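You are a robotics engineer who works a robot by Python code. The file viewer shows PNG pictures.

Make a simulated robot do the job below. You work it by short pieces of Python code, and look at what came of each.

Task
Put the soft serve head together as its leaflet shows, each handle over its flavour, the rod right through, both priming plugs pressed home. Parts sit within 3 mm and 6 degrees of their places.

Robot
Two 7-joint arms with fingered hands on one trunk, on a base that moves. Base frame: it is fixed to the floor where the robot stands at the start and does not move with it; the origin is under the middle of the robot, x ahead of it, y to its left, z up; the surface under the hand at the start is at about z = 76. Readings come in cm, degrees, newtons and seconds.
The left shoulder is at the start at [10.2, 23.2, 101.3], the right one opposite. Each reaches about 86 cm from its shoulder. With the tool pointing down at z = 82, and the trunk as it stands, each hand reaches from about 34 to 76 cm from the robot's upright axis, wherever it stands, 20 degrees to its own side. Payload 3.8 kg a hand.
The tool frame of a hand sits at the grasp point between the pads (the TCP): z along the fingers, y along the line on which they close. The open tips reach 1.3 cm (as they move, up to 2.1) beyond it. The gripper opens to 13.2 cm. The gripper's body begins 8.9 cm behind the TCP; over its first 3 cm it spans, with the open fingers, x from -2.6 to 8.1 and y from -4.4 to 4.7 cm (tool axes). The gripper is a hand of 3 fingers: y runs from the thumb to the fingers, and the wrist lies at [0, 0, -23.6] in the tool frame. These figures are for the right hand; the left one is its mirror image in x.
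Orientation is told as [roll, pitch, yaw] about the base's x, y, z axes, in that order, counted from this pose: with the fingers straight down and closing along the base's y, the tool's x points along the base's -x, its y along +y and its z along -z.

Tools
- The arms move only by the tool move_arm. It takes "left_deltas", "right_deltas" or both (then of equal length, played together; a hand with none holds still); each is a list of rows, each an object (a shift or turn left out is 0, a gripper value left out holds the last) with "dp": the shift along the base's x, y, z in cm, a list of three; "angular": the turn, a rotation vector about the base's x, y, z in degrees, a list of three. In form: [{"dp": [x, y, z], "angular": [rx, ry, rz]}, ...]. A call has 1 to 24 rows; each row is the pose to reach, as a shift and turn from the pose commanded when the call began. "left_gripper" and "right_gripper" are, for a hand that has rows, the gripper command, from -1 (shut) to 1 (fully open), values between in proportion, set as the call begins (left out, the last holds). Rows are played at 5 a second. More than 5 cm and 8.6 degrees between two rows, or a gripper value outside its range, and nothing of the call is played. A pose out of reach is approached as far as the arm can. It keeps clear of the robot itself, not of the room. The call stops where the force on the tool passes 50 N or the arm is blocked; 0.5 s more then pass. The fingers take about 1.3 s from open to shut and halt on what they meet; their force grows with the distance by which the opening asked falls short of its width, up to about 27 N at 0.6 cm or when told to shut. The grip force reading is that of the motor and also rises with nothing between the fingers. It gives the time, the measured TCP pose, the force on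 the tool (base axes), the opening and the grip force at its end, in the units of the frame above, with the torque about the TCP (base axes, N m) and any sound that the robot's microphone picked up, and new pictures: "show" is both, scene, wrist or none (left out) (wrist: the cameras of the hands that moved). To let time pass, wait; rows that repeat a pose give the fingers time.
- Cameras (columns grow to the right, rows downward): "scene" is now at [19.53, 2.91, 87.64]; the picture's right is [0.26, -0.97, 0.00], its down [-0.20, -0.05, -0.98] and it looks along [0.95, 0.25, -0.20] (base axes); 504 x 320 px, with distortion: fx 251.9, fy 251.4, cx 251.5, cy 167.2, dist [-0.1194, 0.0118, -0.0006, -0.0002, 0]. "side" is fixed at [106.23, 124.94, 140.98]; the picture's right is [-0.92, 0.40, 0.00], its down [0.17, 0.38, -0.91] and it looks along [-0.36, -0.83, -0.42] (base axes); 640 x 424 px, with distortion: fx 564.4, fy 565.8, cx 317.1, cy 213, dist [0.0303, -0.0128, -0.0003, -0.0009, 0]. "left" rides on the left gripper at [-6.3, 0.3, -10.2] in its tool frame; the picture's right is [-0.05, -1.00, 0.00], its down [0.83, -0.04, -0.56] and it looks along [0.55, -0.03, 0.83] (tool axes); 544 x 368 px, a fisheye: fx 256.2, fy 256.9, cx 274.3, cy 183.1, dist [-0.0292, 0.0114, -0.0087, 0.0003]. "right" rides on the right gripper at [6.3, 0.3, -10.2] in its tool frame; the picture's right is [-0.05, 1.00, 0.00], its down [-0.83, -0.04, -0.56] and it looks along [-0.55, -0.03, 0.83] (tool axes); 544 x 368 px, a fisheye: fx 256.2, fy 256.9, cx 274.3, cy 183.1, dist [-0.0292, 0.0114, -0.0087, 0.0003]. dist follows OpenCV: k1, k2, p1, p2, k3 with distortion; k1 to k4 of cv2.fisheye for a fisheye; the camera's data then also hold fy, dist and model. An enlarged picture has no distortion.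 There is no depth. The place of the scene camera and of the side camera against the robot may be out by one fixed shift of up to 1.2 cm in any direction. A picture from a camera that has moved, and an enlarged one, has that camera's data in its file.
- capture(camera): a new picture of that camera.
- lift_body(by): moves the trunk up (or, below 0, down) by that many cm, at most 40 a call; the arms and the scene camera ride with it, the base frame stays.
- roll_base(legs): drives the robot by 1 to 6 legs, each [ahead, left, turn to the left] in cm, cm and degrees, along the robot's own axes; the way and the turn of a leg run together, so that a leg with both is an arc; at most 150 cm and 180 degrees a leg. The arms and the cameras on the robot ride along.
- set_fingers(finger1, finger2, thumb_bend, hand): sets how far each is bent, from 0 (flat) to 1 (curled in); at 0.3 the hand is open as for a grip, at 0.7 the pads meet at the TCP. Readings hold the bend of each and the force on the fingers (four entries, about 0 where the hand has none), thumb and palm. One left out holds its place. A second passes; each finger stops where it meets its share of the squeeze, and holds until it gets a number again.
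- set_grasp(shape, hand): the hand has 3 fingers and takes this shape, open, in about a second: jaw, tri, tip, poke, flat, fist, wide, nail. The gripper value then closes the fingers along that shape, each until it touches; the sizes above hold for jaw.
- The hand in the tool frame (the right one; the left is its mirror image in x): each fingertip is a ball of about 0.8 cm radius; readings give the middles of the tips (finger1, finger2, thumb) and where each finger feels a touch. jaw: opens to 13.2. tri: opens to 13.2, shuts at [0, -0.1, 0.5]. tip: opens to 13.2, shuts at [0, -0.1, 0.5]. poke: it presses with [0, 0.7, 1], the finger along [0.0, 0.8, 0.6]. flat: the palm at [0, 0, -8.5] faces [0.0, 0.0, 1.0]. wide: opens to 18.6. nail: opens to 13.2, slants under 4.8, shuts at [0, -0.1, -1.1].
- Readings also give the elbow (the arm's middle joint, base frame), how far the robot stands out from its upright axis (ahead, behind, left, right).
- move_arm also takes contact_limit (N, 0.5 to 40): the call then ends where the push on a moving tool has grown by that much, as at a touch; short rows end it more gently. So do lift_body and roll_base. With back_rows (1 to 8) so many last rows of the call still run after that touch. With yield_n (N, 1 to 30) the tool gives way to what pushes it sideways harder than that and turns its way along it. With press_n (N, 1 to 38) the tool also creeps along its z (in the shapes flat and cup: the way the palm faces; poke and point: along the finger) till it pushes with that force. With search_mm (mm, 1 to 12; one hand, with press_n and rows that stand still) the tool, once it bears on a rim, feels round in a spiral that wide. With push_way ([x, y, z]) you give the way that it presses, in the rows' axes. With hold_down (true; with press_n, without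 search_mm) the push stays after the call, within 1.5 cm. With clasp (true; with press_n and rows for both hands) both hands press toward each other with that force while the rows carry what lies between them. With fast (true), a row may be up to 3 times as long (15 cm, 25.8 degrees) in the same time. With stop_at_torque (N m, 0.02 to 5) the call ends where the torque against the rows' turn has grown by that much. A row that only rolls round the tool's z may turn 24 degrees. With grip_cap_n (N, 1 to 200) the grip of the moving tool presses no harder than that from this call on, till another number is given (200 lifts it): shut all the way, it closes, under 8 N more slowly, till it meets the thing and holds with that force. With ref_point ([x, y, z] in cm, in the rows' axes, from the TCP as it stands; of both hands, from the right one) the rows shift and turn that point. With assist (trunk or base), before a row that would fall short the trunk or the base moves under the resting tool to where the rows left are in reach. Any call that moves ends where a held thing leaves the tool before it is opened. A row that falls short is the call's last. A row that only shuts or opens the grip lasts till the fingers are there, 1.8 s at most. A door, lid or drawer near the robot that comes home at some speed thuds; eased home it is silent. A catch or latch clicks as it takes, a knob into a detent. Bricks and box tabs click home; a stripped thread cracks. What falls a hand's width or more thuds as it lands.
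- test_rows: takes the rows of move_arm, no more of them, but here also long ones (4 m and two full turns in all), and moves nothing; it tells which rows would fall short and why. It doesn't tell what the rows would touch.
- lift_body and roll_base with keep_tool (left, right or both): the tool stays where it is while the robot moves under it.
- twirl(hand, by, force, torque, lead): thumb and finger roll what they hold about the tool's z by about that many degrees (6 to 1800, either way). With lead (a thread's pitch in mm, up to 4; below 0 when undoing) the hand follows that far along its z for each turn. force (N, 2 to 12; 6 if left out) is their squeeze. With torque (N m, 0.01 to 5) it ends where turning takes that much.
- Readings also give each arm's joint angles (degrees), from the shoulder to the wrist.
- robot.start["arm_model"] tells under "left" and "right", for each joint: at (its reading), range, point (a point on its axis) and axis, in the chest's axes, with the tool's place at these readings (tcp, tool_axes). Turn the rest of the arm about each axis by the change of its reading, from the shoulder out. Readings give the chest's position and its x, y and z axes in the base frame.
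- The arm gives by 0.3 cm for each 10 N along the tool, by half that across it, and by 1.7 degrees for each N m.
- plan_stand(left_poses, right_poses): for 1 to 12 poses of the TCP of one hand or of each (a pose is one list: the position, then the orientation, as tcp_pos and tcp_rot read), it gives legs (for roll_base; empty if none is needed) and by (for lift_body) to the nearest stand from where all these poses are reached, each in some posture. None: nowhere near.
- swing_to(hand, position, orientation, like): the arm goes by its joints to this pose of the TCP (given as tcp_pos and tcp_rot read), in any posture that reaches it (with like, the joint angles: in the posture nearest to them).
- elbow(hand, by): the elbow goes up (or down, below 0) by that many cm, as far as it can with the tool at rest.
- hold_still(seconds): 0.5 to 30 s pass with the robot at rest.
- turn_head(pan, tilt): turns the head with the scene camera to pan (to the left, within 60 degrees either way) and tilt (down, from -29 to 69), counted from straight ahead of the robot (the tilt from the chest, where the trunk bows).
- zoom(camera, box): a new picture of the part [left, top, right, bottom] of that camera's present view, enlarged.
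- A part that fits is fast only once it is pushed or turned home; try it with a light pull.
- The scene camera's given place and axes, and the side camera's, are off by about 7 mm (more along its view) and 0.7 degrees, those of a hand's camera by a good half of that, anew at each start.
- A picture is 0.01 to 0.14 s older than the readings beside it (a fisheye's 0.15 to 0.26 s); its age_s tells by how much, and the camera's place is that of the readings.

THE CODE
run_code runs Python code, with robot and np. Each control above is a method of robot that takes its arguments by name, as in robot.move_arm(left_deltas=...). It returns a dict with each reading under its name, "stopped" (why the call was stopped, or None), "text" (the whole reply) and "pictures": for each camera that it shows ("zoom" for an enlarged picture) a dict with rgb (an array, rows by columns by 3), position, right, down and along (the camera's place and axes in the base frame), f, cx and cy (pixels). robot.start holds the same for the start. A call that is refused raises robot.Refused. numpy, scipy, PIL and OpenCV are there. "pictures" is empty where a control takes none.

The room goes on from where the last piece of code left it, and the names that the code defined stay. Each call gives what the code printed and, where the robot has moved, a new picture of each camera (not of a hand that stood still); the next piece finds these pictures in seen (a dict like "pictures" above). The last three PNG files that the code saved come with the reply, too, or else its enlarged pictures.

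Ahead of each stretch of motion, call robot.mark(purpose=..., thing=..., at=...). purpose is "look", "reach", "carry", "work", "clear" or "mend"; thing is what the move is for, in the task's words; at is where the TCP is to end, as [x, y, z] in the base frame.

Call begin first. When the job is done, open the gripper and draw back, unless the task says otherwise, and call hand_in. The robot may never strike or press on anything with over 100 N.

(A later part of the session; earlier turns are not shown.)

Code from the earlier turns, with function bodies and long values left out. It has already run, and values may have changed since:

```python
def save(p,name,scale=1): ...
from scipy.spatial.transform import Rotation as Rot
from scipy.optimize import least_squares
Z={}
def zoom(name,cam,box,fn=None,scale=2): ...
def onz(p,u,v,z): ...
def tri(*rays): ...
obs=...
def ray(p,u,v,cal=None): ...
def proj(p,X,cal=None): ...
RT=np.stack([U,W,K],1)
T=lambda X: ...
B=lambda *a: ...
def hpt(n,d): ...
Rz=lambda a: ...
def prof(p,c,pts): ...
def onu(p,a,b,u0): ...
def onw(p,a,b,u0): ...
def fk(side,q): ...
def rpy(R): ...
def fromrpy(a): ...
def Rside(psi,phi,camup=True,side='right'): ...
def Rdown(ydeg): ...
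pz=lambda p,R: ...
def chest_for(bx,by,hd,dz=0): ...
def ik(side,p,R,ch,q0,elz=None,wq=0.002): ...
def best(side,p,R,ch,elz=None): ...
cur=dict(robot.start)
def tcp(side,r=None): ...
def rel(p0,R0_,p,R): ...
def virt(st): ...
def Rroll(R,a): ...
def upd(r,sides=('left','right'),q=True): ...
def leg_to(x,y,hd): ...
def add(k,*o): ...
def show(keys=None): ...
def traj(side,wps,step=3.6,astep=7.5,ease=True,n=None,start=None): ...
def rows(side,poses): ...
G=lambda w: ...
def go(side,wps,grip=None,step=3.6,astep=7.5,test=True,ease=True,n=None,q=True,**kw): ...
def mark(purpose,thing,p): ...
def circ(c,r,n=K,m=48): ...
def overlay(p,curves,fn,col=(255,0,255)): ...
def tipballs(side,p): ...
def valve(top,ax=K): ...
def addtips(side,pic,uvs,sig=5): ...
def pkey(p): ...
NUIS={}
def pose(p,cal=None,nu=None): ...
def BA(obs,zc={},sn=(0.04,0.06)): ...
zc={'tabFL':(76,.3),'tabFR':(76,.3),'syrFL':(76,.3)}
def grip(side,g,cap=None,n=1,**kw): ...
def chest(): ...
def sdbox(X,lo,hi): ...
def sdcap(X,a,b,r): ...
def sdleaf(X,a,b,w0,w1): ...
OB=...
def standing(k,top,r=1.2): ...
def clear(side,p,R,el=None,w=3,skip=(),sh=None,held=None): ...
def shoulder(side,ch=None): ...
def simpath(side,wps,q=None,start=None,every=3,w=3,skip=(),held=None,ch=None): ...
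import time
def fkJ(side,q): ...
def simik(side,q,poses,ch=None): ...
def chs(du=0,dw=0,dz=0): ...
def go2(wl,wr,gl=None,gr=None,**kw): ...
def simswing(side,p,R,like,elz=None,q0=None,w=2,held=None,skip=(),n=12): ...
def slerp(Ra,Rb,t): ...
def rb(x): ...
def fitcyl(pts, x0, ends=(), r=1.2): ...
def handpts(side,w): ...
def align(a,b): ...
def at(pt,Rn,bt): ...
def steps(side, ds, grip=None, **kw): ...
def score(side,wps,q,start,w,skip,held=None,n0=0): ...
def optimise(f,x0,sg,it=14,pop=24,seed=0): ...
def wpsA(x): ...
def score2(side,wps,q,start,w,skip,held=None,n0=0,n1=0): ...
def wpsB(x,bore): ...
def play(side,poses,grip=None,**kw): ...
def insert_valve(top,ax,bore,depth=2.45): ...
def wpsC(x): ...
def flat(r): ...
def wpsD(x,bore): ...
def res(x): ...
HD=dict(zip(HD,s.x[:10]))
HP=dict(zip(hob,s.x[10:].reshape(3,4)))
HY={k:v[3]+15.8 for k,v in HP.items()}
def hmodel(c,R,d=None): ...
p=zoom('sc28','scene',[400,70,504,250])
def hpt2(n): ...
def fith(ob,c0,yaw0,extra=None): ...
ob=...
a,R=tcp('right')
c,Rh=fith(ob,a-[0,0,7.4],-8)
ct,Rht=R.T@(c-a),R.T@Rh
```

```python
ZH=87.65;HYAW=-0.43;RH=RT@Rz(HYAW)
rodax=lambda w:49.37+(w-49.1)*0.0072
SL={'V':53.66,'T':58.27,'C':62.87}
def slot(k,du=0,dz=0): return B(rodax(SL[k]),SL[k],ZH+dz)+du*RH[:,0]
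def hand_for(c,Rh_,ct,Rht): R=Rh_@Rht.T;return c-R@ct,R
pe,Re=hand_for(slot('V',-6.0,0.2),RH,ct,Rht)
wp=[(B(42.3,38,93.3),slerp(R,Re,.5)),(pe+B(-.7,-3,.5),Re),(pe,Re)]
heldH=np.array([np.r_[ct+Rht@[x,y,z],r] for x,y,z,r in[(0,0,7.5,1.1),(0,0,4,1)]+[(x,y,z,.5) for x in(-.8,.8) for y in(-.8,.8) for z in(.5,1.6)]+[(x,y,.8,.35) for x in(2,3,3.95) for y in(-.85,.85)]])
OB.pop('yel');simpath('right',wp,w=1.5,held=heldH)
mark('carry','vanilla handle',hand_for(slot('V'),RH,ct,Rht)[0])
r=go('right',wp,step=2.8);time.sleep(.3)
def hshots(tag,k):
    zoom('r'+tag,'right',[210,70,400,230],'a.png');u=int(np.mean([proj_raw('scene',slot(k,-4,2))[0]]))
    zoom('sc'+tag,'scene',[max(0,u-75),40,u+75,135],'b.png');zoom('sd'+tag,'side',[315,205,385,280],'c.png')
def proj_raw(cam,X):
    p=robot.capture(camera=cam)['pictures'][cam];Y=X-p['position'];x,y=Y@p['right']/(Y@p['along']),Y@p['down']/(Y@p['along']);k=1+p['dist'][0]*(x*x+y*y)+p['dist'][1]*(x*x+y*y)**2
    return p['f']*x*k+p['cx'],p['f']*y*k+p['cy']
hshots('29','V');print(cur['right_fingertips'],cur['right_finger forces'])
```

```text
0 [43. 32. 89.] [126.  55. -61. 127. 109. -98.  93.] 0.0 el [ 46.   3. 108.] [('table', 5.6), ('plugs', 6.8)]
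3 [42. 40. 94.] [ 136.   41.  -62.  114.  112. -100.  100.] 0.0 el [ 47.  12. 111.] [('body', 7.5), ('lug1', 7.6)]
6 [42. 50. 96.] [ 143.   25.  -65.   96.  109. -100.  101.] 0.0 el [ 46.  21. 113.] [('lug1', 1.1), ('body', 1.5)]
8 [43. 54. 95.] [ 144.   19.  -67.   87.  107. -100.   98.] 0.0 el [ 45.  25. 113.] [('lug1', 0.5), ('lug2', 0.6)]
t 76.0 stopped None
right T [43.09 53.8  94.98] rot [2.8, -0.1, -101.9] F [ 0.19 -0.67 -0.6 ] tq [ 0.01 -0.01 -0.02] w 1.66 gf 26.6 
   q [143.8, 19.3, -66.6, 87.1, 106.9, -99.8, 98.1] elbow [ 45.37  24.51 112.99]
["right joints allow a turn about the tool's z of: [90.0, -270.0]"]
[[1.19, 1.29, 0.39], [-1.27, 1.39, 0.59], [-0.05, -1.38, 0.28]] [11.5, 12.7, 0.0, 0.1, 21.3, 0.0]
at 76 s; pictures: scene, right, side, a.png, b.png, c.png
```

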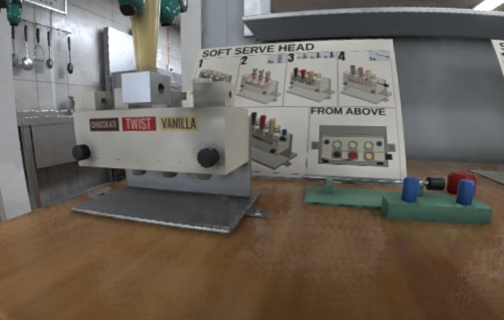

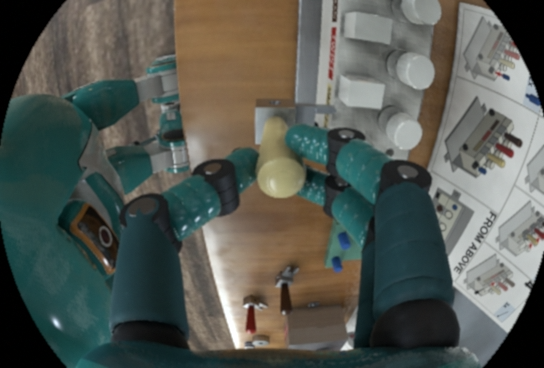

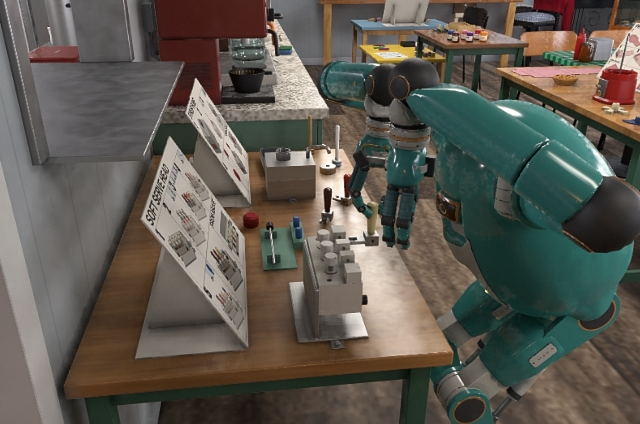

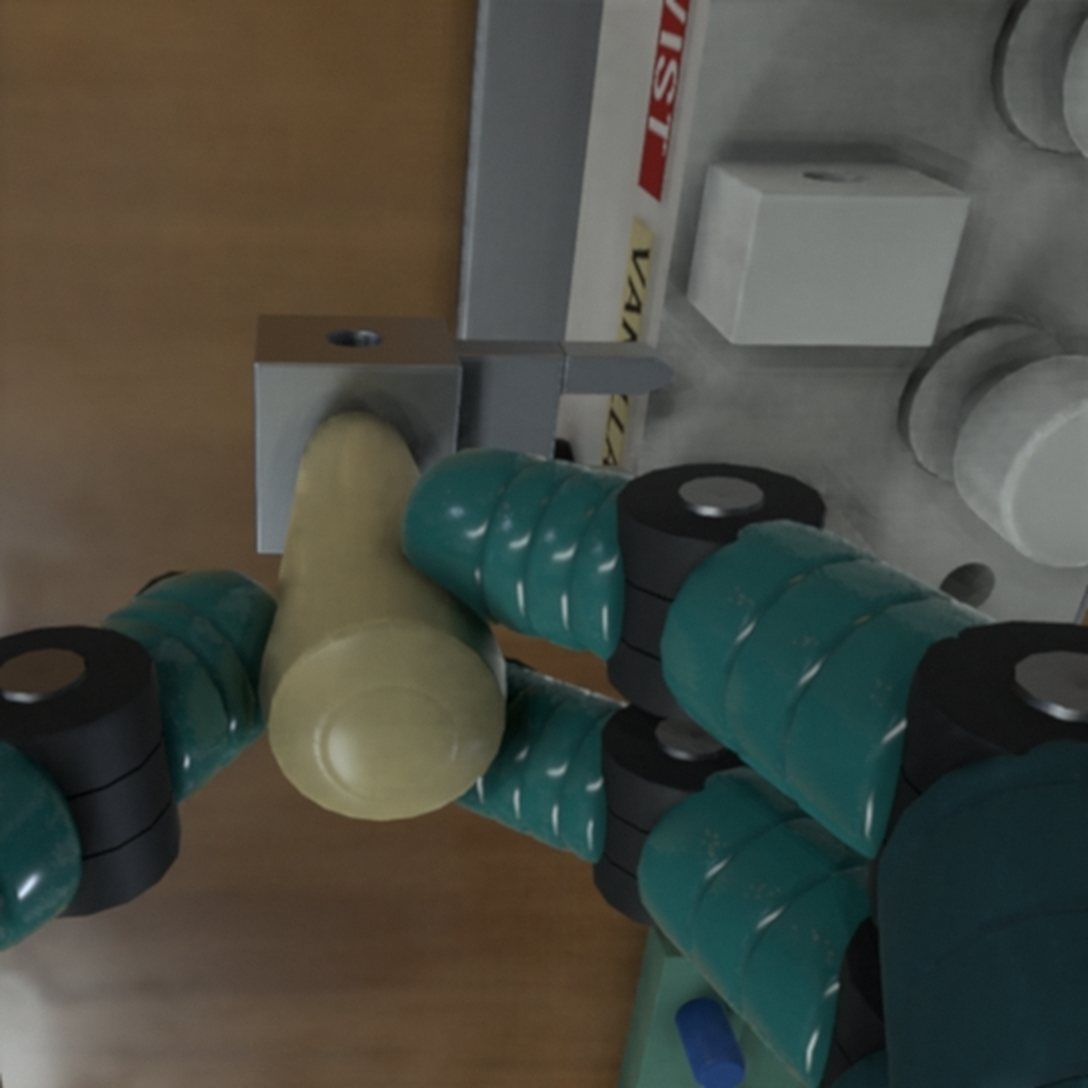

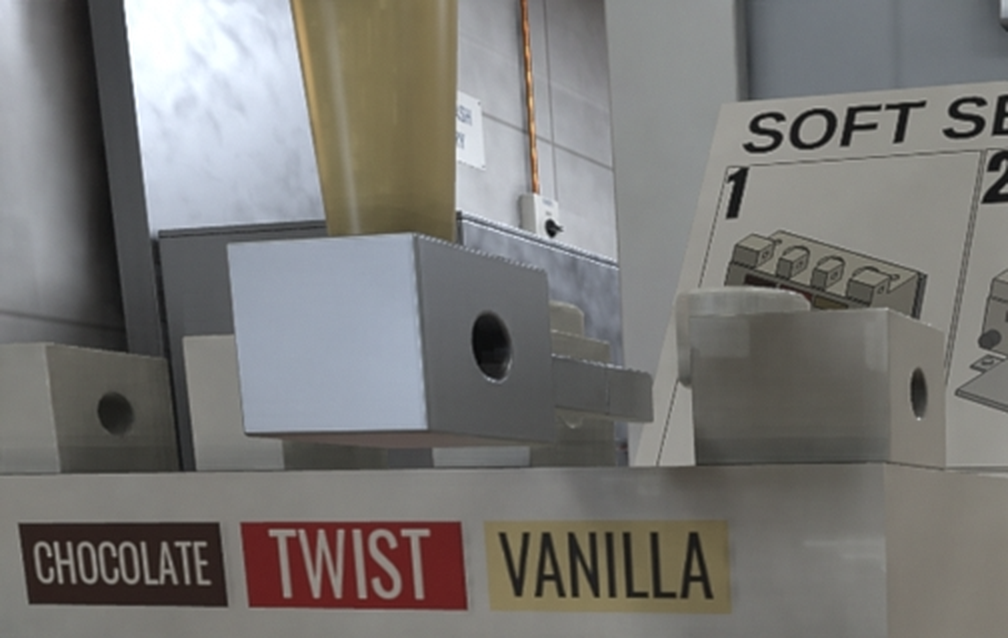

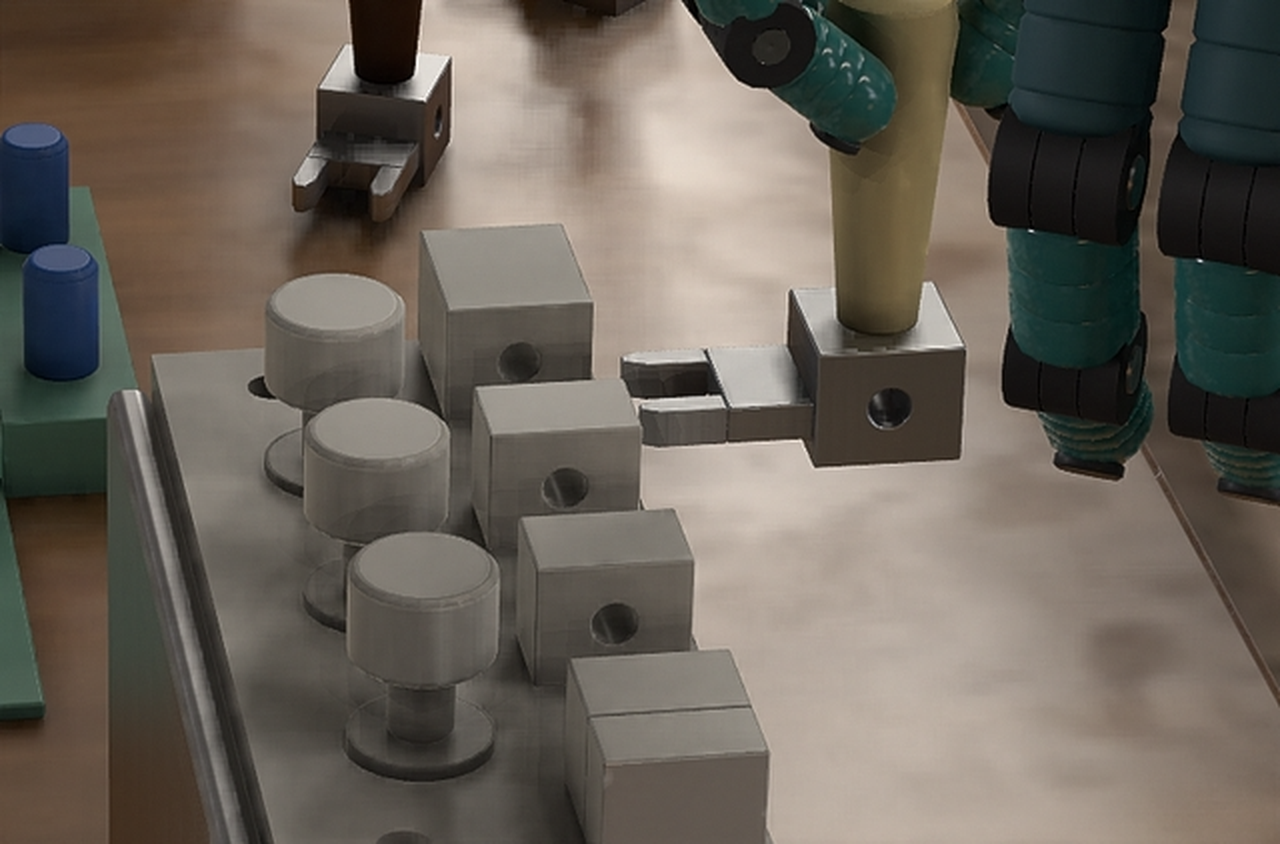

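```python
add('lug2TRF',('r29',731,343),('sd29',623,378));add('lug2TRR',('r29',931,346),('sd29',472,386));add('lug2TLF',('r29',760,196),('sc29',182,337));add('lug2TLR',('r29',971,196));add('lug2TLR',('sd29',489,434));add('lug2TLF',('sd29',642,425))
add('rodhole',('sc29',919,393));add('rh3',('sc29',115,413));add('lugTRF',('sc29',887,308),('sd29',563,223));add('lug3TRF',('sc29',49,343));add('lugTRR',('sc29',943,330),('sd29',419,231));add('lug1TLF',('sd29',593,301));add('lug1TLR',('sd29',446,311))
t0=time.time();BA(obs,zc);print(time.time()-t0);show(['lug1TLF','lug1TLR','lug2TRF','lug2TRR','rodhole','rh2','rh4','hV'])
ob=[('r29','rtl',255,363),('r29','ftl',461,365),('r29','rtr',258,552),('r29','rbl',259,316),('r29','holel',355,339),('r29','rootl',565,358),('r29','tipl',673,375),('r29','top',390,740),
('sd29','ftr',789,290),('sd29','rtr',933,282),('sd29','rtl',965,347),('sd29','ftl',819,356),('sd29','fbl',814,467),('sd29','rbl',961,459),('sd29','holel',889,409),('sd29','rootr',707,349),('sd29','rootl',727,408),
('sc29','rtl',226,244),('sc29','rtr',413,232),('sc29','ftr',546,270),('sc29','rbl',247,435),('sc29','rbr',428,430),('sc29','holer',493,346)]
a,R=tcp('right');c,Rh=fith(ob,a-[0,0,7.2],-16)
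print('vs slot',RH.T@(c-slot('V')),Rot.from_matrix(RH.T@Rh).as_rotvec(degrees=True))
```

```text
{'scene': array([0.25, 0.87, 0.49, 0.45, 0.36, 0.16]), 'side': array([ 0.5 ,  0.7 , -0.06, -0.43,  0.36, -0.11]), 'left': array([ 0.05, -0.43,  0.11,  0.15,  0.12,  0.01]), 'right': array([ 0.15,  0.33, -0.12, -0.17, -0.62, -0.07])} rms 1.55
7.029517650604248
lug1TLF [48.1  52.26 89.77] [0.6, 0.7, 2.6, 1.5, 1.7, 1.0, 0.8, 0.9]
lug1TLR [50.66 52.28 89.73] [2.4, 2.3, 1.6, 1.2, 0.6, 1.2, 3.1]
lug2TRF [48.11 55.14 89.74] [2.8, 1.8, 0.8, 1.0, 1.9, 2.1, 1.9]
lug2TRR [50.67 55.11 89.76] [3.3, 2.0, 0.9, 1.7, 0.5, 1.5, 1.0, 3.0]
rodhole [49.38 49.09 88.76] [0.9, 0.3, 3.1, 5.2, 1.3, 0.7, 0.6, 0.6, 1.5, 18.5]
rh2 [49.4  55.1  88.74] [1.2, 1.0, 1.8, 4.4, 0.8, 0.1, 1.0, 0.4, 0.4, 0.7]
rh4 [49.47 64.29 88.74] [2.3, 0.7, 1.2, 0.3, 0.5, 0.5, 0.3, 1.0]
hV [52.83 53.63 87.59] [2.8, 1.7, 0.5, 1.1, 1.0]
res [0.1 0.2 0.1 0.1 0.1 0.2 0.1 0.  0.3 0.1 0.2 0.1 0.1 0.4 0.2 0.5 0.2 0.3 0.2 0.4 0.5 0.3 0.2] mm; cam shifts {'r29': [-0.1, -0.12, -0.0], 'sc29': [5.59, 1.59, 0.55], 'sd29': [-0.02, 0.04, -0.13]}
handle at [43.41 53.83 87.93] rot(u,w,z) [ 0.07  0.28 -1.25]
vs slot [-6.    0.12  0.28] [ 0.07  0.28 -0.82]
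at 76 s; pictures: none, as the robot has not moved
```

```python
for k in ('rh3','lug3TRF','lug2TLF'): obs[k]=[o for o in obs[k] if o[0]!='sc29']
add('rh4',('sc29',115,413));add('lug4TRF',('sc29',49,343));add('lug3TLF',('sc29',182,337))
NUIS.clear();BA(obs,zc);show(['lug1TLF','lug1TLR','lug2TRF','lug2TRR','rodhole','rh2','rh4','hV'])
c,Rh=fith(ob,a-[0,0,7.2],-16)
print('vs slot',RH.T@(c-slot('V')),Rot.from_matrix(RH.T@Rh).as_rotvec(degrees=True))
```

```text
{'scene': array([0.27, 0.93, 0.44, 0.49, 0.33, 0.16]), 'side': array([ 0.49,  0.59, -0.1 , -0.48,  0.36, -0.12]), 'left': array([ 0.03, -0.43,  0.1 ,  0.14,  0.12,  0.  ]), 'right': array([ 0.17,  0.32, -0.11, -0.18, -0.64, -0.07])} rms 0.52
lug1TLF [48.11 52.27 89.79] [0.8, 1.1, 2.4, 1.2, 1.5, 0.5, 0.7, 1.2]
lug1TLR [50.66 52.29 89.75] [2.4, 2.3, 1.8, 1.2, 0.6, 1.1, 3.4]
lug2TRF [48.12 55.14 89.76] [2.5, 1.4, 0.9, 1.3, 2.0, 1.6, 1.6]
lug2TRR [50.68 55.11 89.78] [3.1, 2.1, 0.8, 1.4, 0.9, 1.7, 0.4, 3.1]
rodhole [49.38 49.12 88.73] [1.4, 1.1, 0.2, 2.6, 0.4, 0.7, 0.7, 1.1, 0.3, 0.9]
rh2 [49.41 55.12 88.73] [1.3, 1.2, 0.6, 3.5, 0.8, 0.6, 0.5, 1.2, 0.3, 0.5]
rh4 [49.47 64.33 88.73] [1.1, 0.9, 0.6, 0.0, 0.3, 0.2, 0.5, 0.8, 1.2]
hV [52.83 53.64 87.62] [2.7, 1.6, 0.5, 1.0, 1.0]
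res [0.1 0.3 0.1 0.1 0.1 0.1 0.  0.1 0.3 0.  0.2 0.1 0.1 0.4 0.2 0.4 0.3 0.1 0.1 0.1 0.2 0.1 0.3] mm; cam shifts {'r29': [0.0, -0.05, 0.08], 'sc29': [-0.02, 0.03, -0.02], 'sd29': [0.02, 0.02, -0.03]}
handle at [43.34 53.72 87.78] rot(u,w,z) [ 0.13  0.23 -1.2 ]
vs slot [-6.06  0.02  0.13] [ 0.13  0.23 -0.77]
at 76 s; pictures: none, as the robot has not moved
```

```python
SL={'V':53.70,'T':58.29,'C':62.89};ZH=87.63
def slide(k,c,Rh,dz=0.17,end=0.0,lim=4):
    a,R=tcp('right');ct,Rht=R.T@(c-a),R.T@Rh;d0=(c-slot(k))@RH[:,0];ps=[]
    ds=[d0+.2,d0+.6]+list(np.arange(d0+1.1,end-.35,.5))+[end-.25,end]
    for i,d in enumerate(ds):
        t=min(1,(i+1)/2);tg=slot(k,d,dz);c0=c+(d-d0)*RH[:,0];ps.append(hand_for(c0+t*(tg-c0),slerp(Rh,RH,t),ct,Rht))
    mark('work','handle into its slot, fork round the valve',ps[-1][0])
    r=play('right',ps,contact_limit=lim);time.sleep(.3);return r
r=slide('V',c,Rh)
def hshots2(tag,k):
    zoom('r'+tag,'right',[210,70,370,200],'a.png');u=int(proj_raw('scene',slot(k,-1,2))[0])
    zoom('sc'+tag,'scene',[max(0,u-55),62,u+55,132],'b.png');zoom('sd'+tag,'side',[305,210,375,285],'c.png')
hshots2('30','V')
```

```text
t 79.2 stopped None
right T [49.25 53.62 95.02] rot [2.8, -0.1, -101.3] F [-0.21 -0.37 -0.9 ] tq [-0.06  0.02  0.04] w 1.65 gf 26.6 
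   q [142.2, 19.1, -67.7, 76.5, 103.5, -101.3, 86.3] elbow [ 45.88  24.55 111.99]
[[1.17, 1.29, 0.29], [-1.22, 1.39, 0.45], [-0.05, -1.38, 0.28]] [12.1, 12.7, 0.0, 0.0, 22.1, 0.0]
[]
at 79 s; pictures: scene, right, side, a.png, b.png, c.png
```

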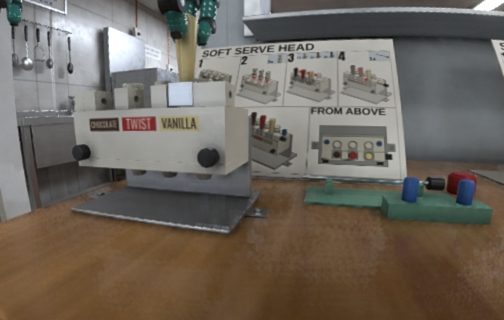

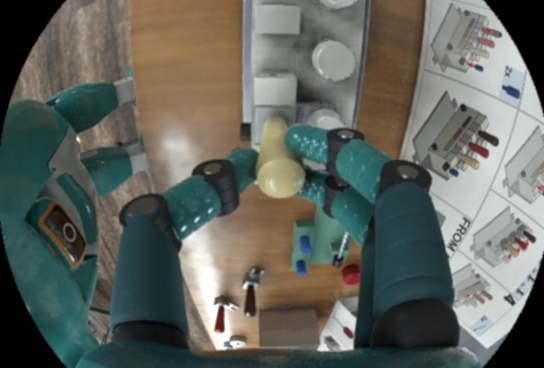

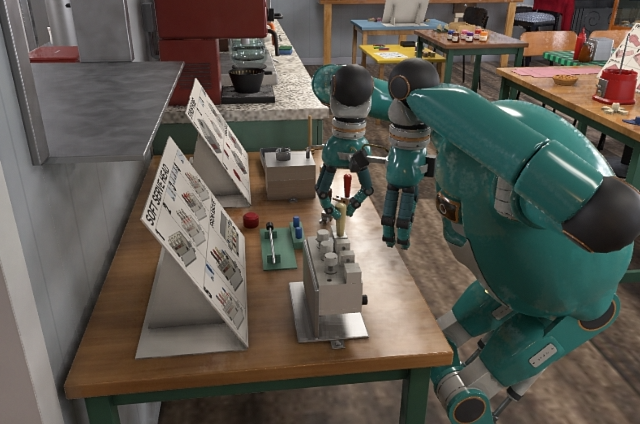

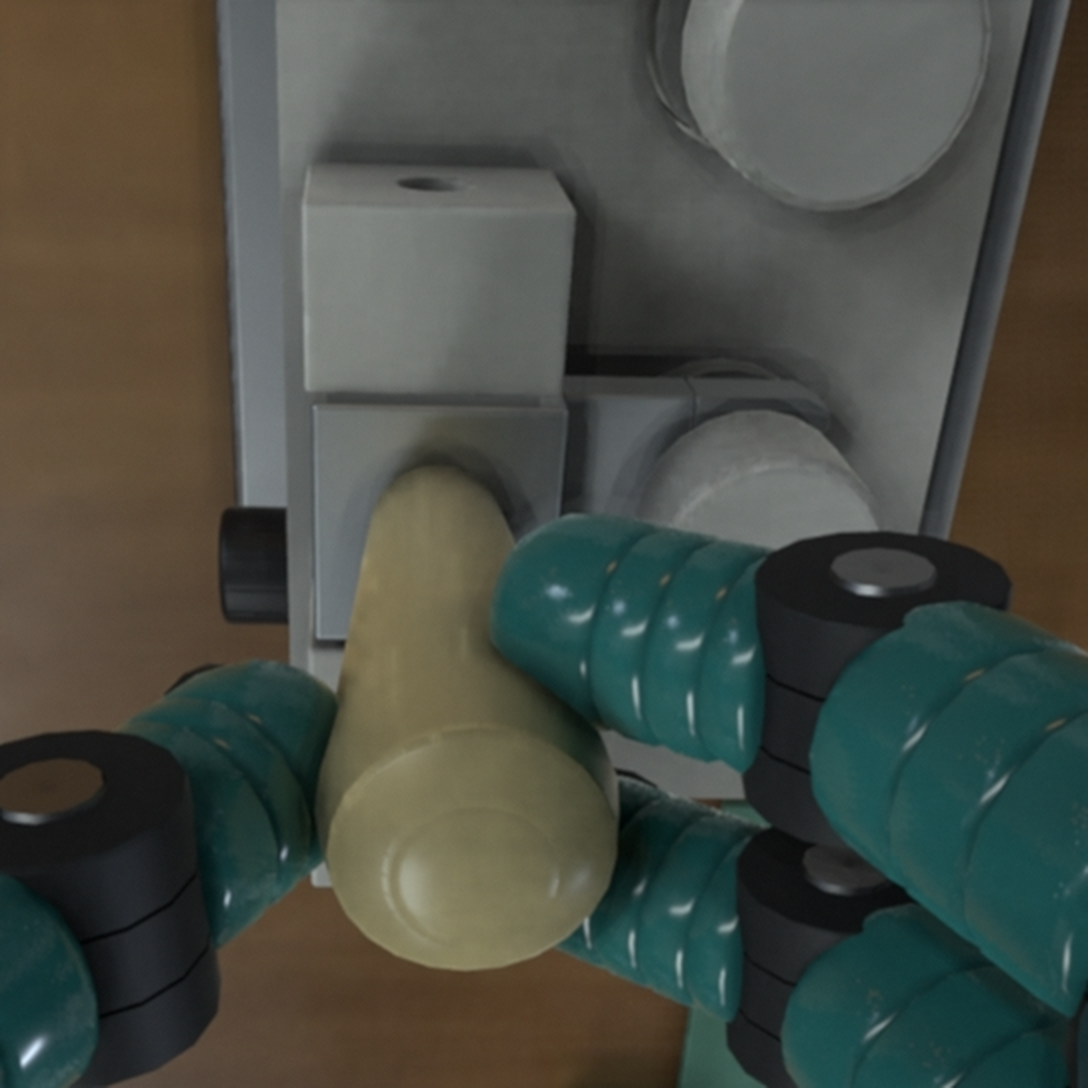

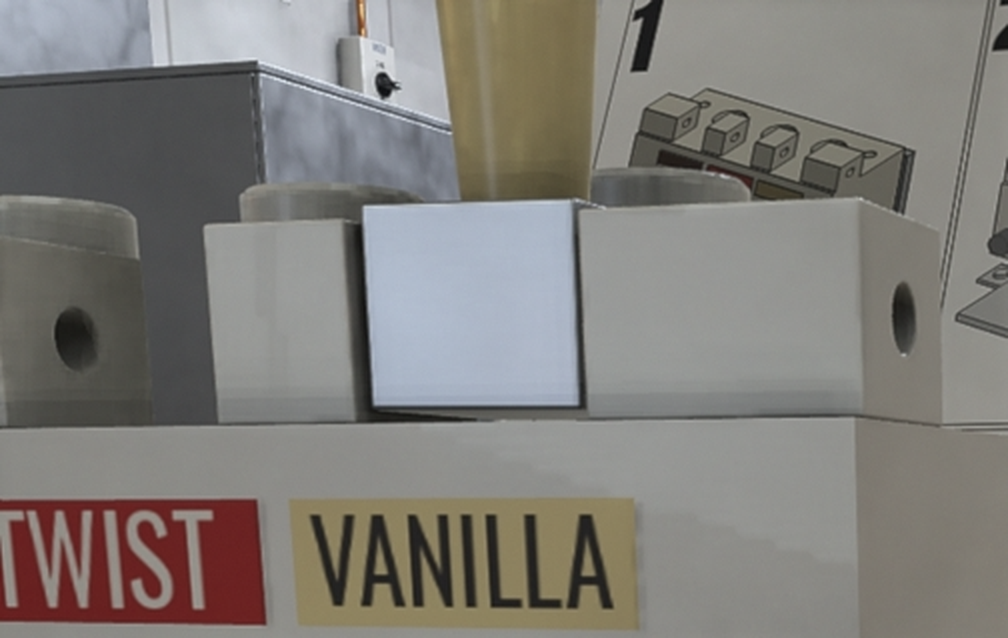

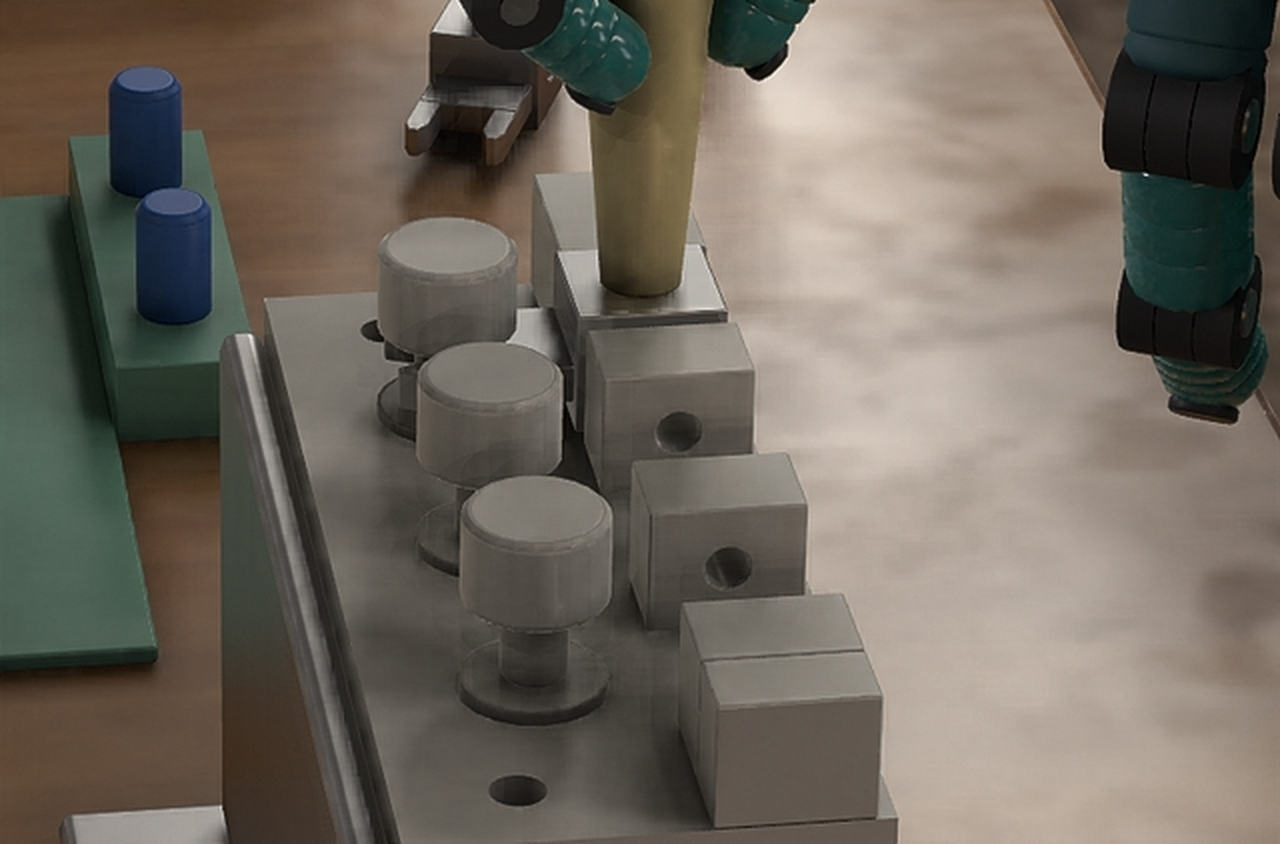

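```python
a,R=tcp('right');mark('work','vanilla handle set down in its slot',a+B(-.06,0,-.15))
r=steps('right',[(-.06,0,-.08),(-.06,0,-.16)],contact_limit=4)
mark('clear','vanilla handle',a+B(0,0,4))
grip('right',G(4.4));time.sleep(.3)
hshots2('31','V')
```

```text
t 79.9 stopped None
right T [49.19 53.76 94.94] rot [2.8, -0.1, -101.3] F [-0.14 -0.25 -0.6 ] tq [-0.01 -0.01  0.05] w 1.65 gf 26.0 
   q [142.2, 19.0, -67.8, 76.5, 103.4, -101.2, 86.4] elbow [ 46.11  24.59 111.93]
[[1.17, 1.29, 0.29], [-1.22, 1.39, 0.45], [-0.05, -1.38, 0.28]] [12.3, 12.8, 0.0, 0.0, 22.1, 0.1]
[]
t 81.1 stopped None
right T [49.18 53.76 94.97] rot [2.8, -0.1, -101.3] F [-0.04 -0.95  0.5 ] tq [ 0.02  0.01 -0.01] w 4.34 gf 0.1 
   q [142.2, 19.0, -67.7, 76.5, 103.4, -101.2, 86.4] elbow [ 46.11  24.59 111.93]
[[1.16, 2.91, 0.49], [-1.19, 3.05, 0.48], [-0.01, -2.97, 0.43]] [0.0, 0.0, 0.1, 0.0, 0.1, 0.1]
["right joints allow a turn about the tool's z of: [90.0, -260.0]"]
at 81 s; pictures: scene, right, side, a.png, b.png, c.png
```

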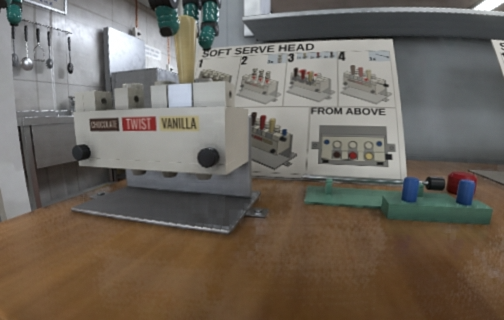

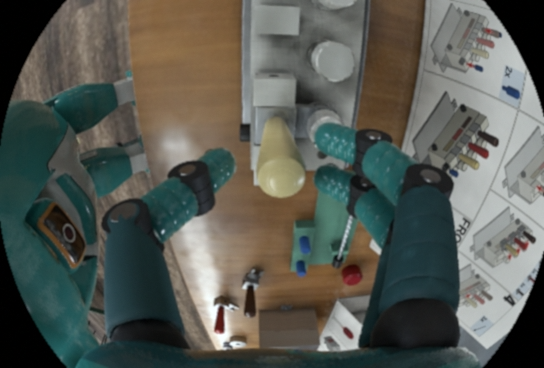

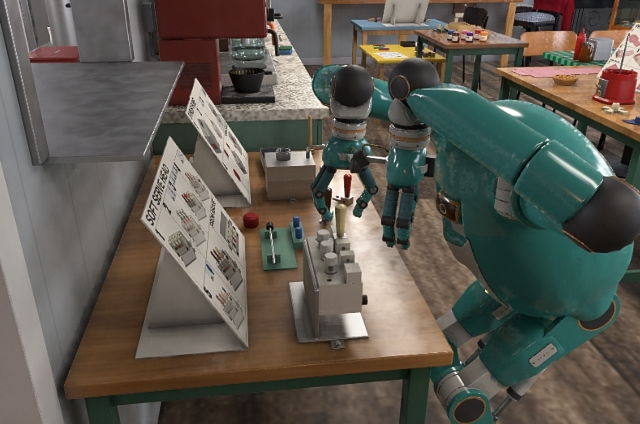

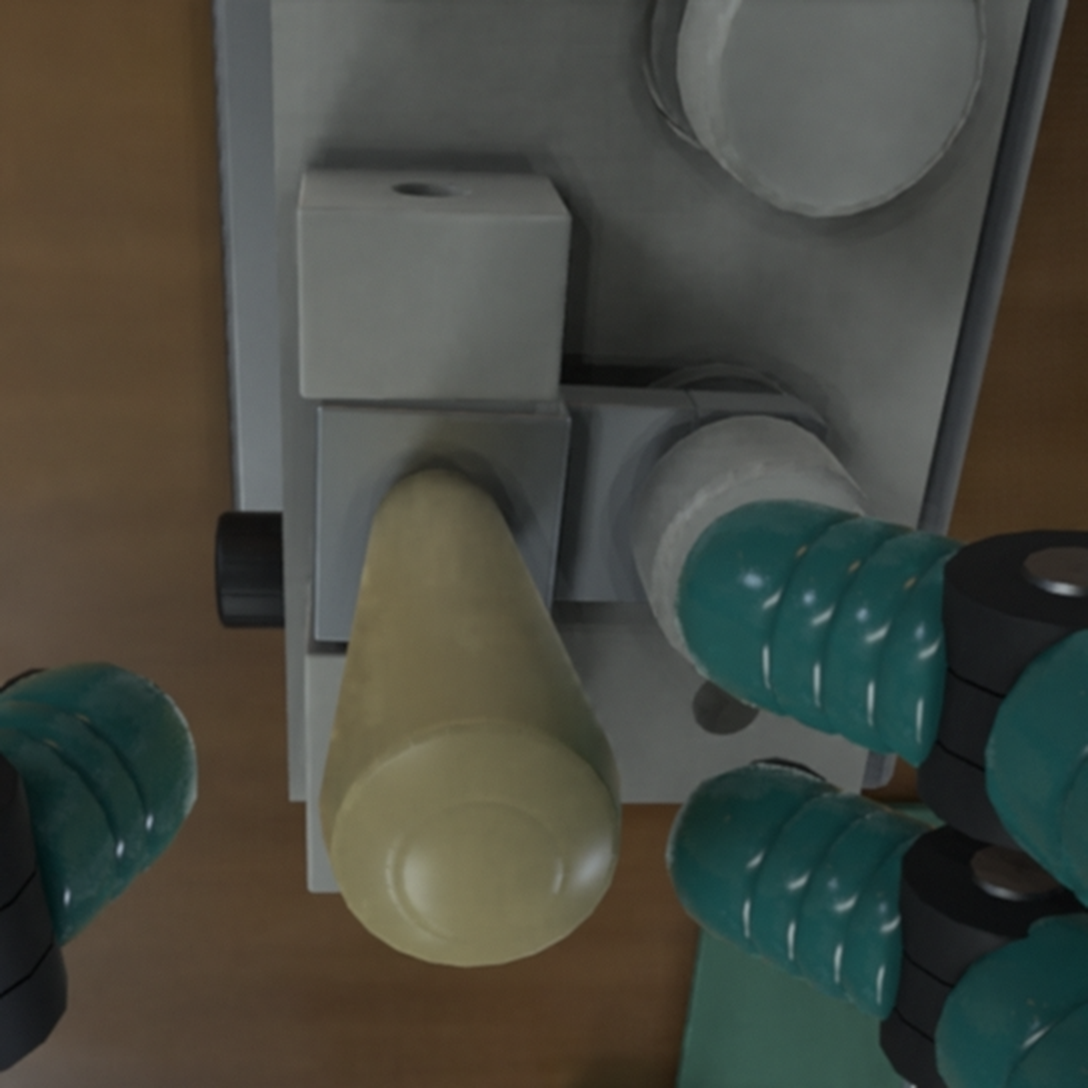

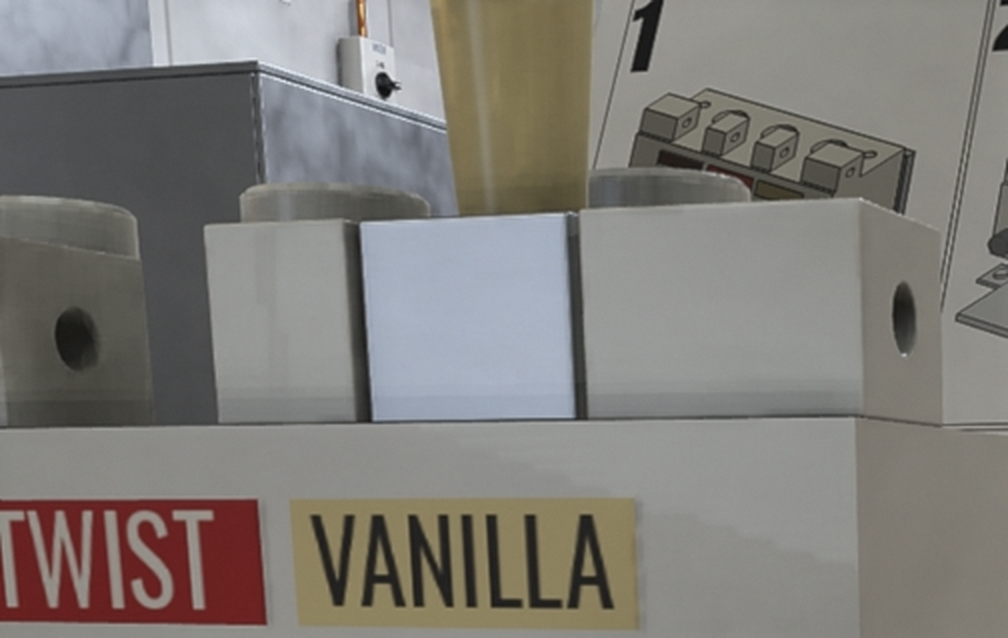

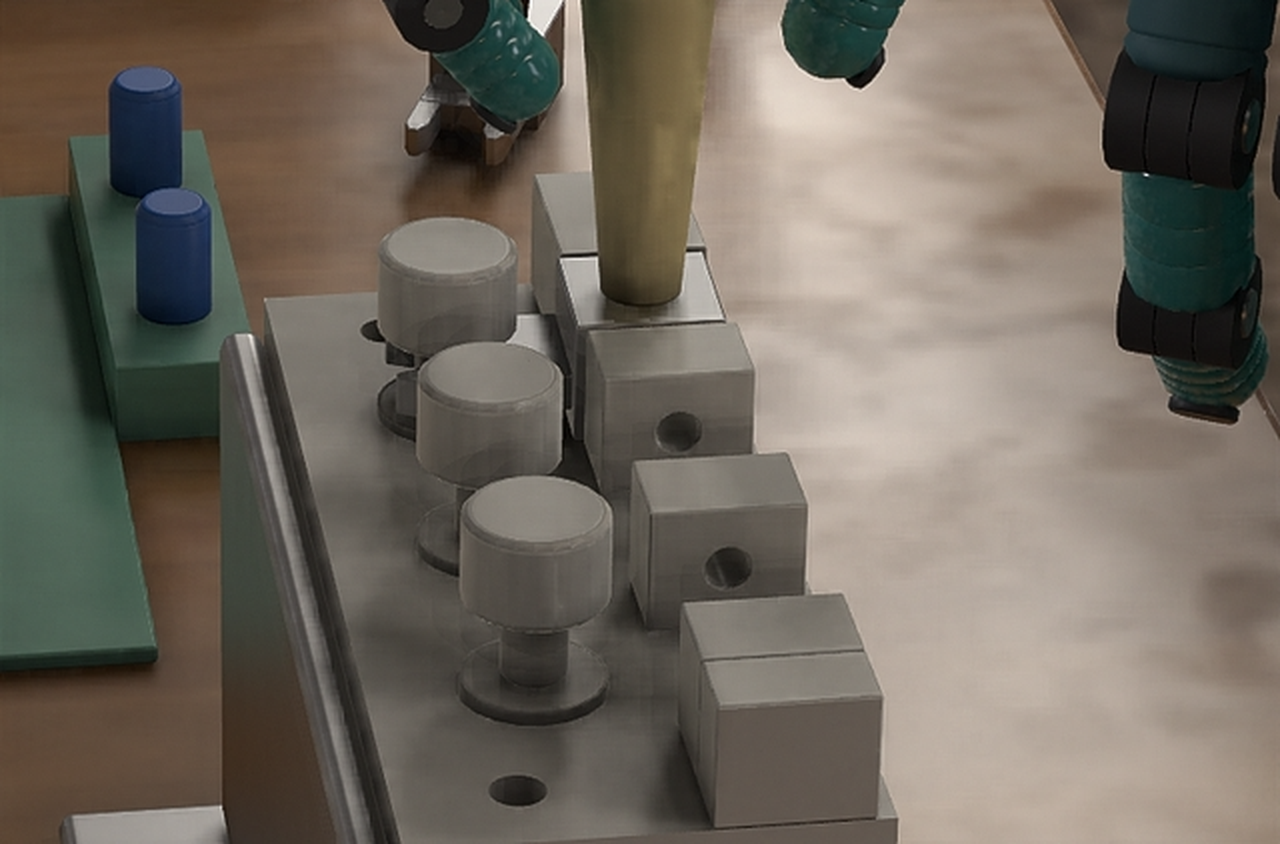

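```python
def knob(k): OB['k'+k]=lambda X,c=T(slot(k)):sdcap(X,(c[0],c[1],88),(c[0],c[1],95.4),1.15)
knob('V')
a,R=tcp('right');Rg=Rdown(HY['red']+2);gR=np.r_[HP['red'][:2],83.6]-0.15*Rg[:,1]
wr=[(a+B(0,-2.5,2.5),R),(B(43,24,94),Rdown(-22)),(gR+[0,0,4.5],Rg),(gR,Rg)]
simpath('right',wr,w=4.4,skip=('red',))
print(robot.test_rows(right_deltas=rows('right',traj('right',wr)))['text'])
```

```text
0 [49. 53. 96.] [ 143.   21.  -67.   77.  105. -103.   86.] 0.0 el [ 46.  24. 113.] [('kV', 0.8), ('vV', 4.0)]
3 [48. 43. 97.] [ 139.   37.  -64.   97.  110. -104.   99.] 0.0 el [ 47.  14. 113.] [('lug1', 7.7), ('kV', 8.0)]
6 [46. 33. 96.] [ 134.   55.  -61.  116.  115. -103.  109.] 0.0 el [ 45.   4. 112.] [('plugs', 14.8), ('kV', 15.0)]
9 [43. 24. 94.] [ 128.   74.  -58.  129.  119. -101.  112.] 0.0 el [ 40.  -5. 110.] [('brn', 8.0), ('plugs', 14.1)]
12 [40. 14. 92.] [121.  98. -56. 138. 121. -98. 107.] 0.0 el [ 29. -13. 110.] [('brn', 7.1), ('pump', 8.9)]
15 [39.  9. 85.] [ 93. 112. -45. 144. 113. -86. 105.] 0.0 el [ 22. -15. 110.] [('pump', 3.7), ('spout', 4.7)]
16 [39.  9. 84.] [ 76. 112. -30. 144. 111. -83. 105.] 0.0 el [ 22. -15. 110.] [('pump', 3.1), ('spout', 4.9)]
every row is in reach
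right fingertips at the last pose, as now bent (base frame): [[42.7, -3.7, 83.0], [40.7, -5.0, 83.0], [38.8, 0.8, 83.1]]
at 81 s; pictures: scene, side
```

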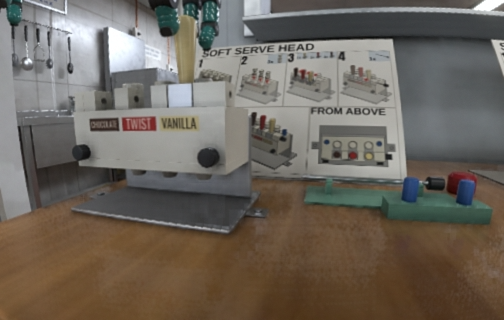

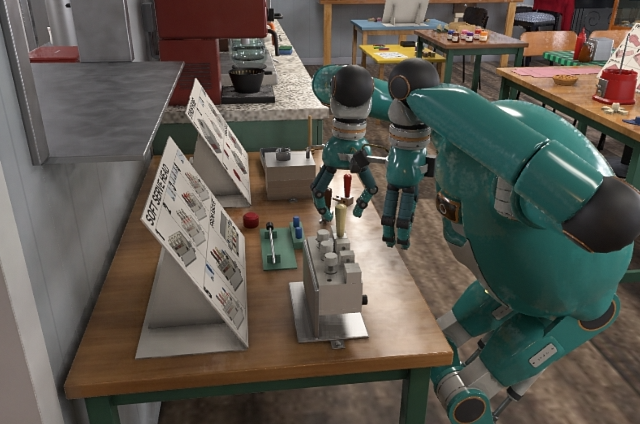

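```python
mark('reach','twist handle',gR)
r=go2([(B(40,81,99),Rdown(60))],wr[:3]);time.sleep(.3)
p=zoom('r32','right',[190,50,400,260]);overlay(p,hmodel(HP['red'][:3],Rz(HP['red'][3]))+tipballs('right',p),'a.png')
```

```text
t 84.6 stopped None
left T [39.96 81.06 99.24] rot [0.0, 0.0, -45.8] F [-0.85 -0.66  0.1 ] tq [-0.04 -0.02 -0.02] w 3.27 gf 0.1 
   q [130.0, 122.9, -64.6, 118.2, -60.4, 113.6, -87.9] elbow [ 16.15  93.21 109.68]
right T [39.16  9.28 88.18] rot [0.2, -0.3, -150.3] F [-0.14 -0.97  0.1 ] tq [ 0.03 -0.02 -0.03] w 4.47 gf 0.2 
   q [119.7, 111.0, -65.3, 142.8, 115.9, -91.1, 105.6] elbow [ 22.41 -15.39 109.96]
["left joints allow a turn about the tool's z of: [80.0, -280.0]", "right joints allow a turn about the tool's z of: [60.0, -270.0]"]
at 85 s; pictures: scene, right, left, side, a.png
```

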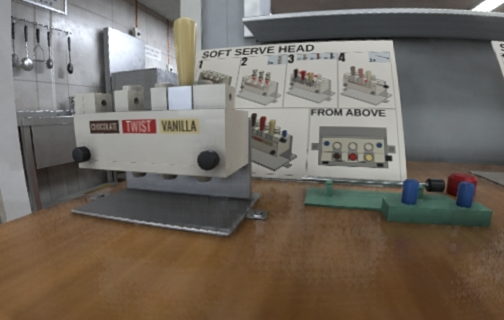

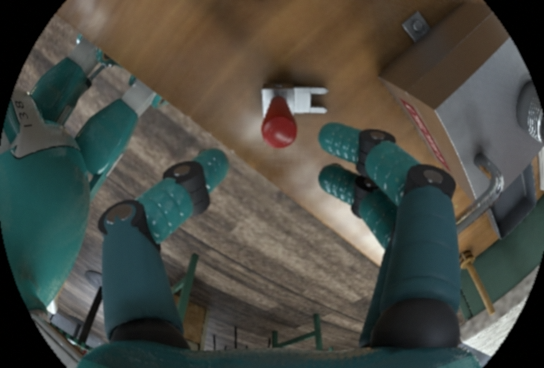

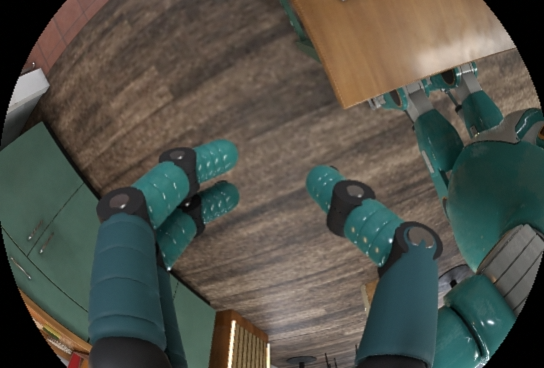

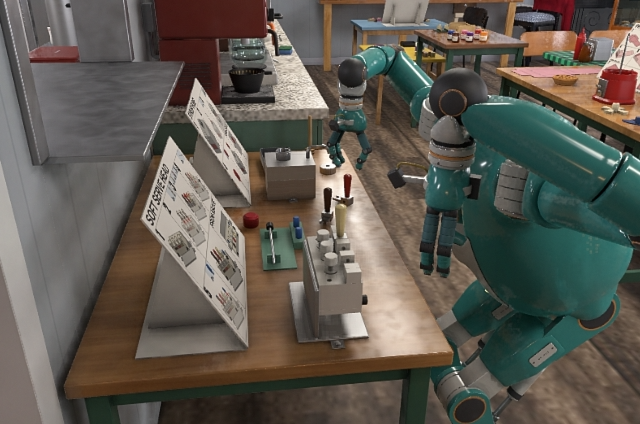

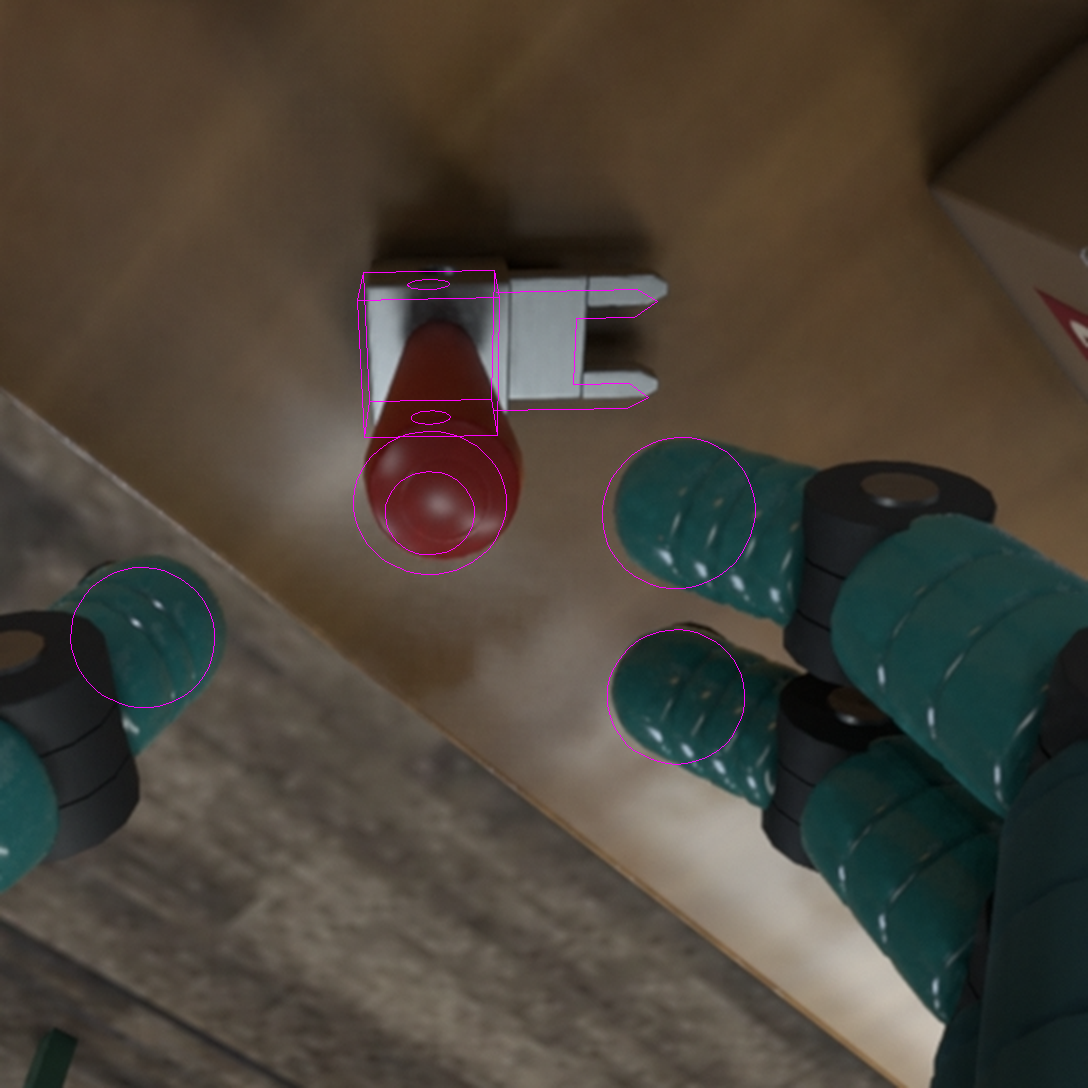

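```python
def camframe(p,X): o,Rc=pose(p);return Rc.T@(X-o)
def fit_upright(ob,c0,yaw0):
    def res(x): return np.r_[np.concatenate([(proj(Z[n],x[:3]+Rz(x[3])@hpt2(pt))[0]-[u,v])/1.5 for n,pt,u,v in ob]),(x[2]-76.1)/0.08]
    s=least_squares(res,np.r_[c0,yaw0]);print('upright',T(s.x[:3]),s.x[3]+15.8,np.abs(s.fun).max().round(1));return s.x[:3],s.x[3]
c26,y26=fit_upright([('r26','rtl',413,211),('r26','ftl',636,199),('r26','rtr',433,413),('r26','ftr',636,403),('r26','tipl',879,189),('r26','top',535,610),('r26','rootl',755,191)],HP['yel'][:3],HP['yel'][3])
c27,R27=fith([('r27','rtl',404,210),('r27','ftl',632,210),('r27','rtr',411,419),('r27','holel',515,183),('r27','rootl',747,199),('r27','tipl',866,216),('r27','top',549,622)],HP['yel'][:3],-8)
Xa=camframe(Z['r26'],c26+[0,0,7]);Xb=camframe(Z['r27'],c27+R27@[0,0,7]);print(Xa,Xb)
XD=(Xa+Xb)/2
c,yw=fit_upright([('r32','rtl',367,289),('r32','ftl',509,285),('r32','tipl',667,289),('r32','tipr',657,384),('r32','rootl',587,278),('r32','rootr',582,398),('r32','top',444,501)],HP['red'][:3],HP['red'][3])
p=Z['r32'];d=pose(p)[1]@(camframe(p,c+[0,0,7])-XD);print(T(d))
a,R=tcp('right');print(robot.test_rows(right_deltas=rows('right',traj('right',[(a+d,R)],step=1.6)))['text'])
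```

```text
upright [43.09 30.32 76.08] 10.080385433306887 6.3
res [0.1 0.2 0.1 0.1 0.1 0.2 0. ] mm; cam shifts {'r27': [0.0, -0.0, -0.0]}
handle at [42.92 30.36 76.38] rot(u,w,z) [-0.57  2.09  6.52]
[ 0.26 -1.08 12.59] [ 0.29 -0.97 12.27]
upright [39.54  9.14 76.07] -46.02119780225 0.9
[ 0.07  0.06 -4.73]
every row is in reach
right fingertips at the last pose, as now bent (base frame): [[42.8, -3.7, 82.8], [40.8, -4.9, 82.8], [38.8, 0.9, 82.8]]
at 85 s; pictures: scene, side
```

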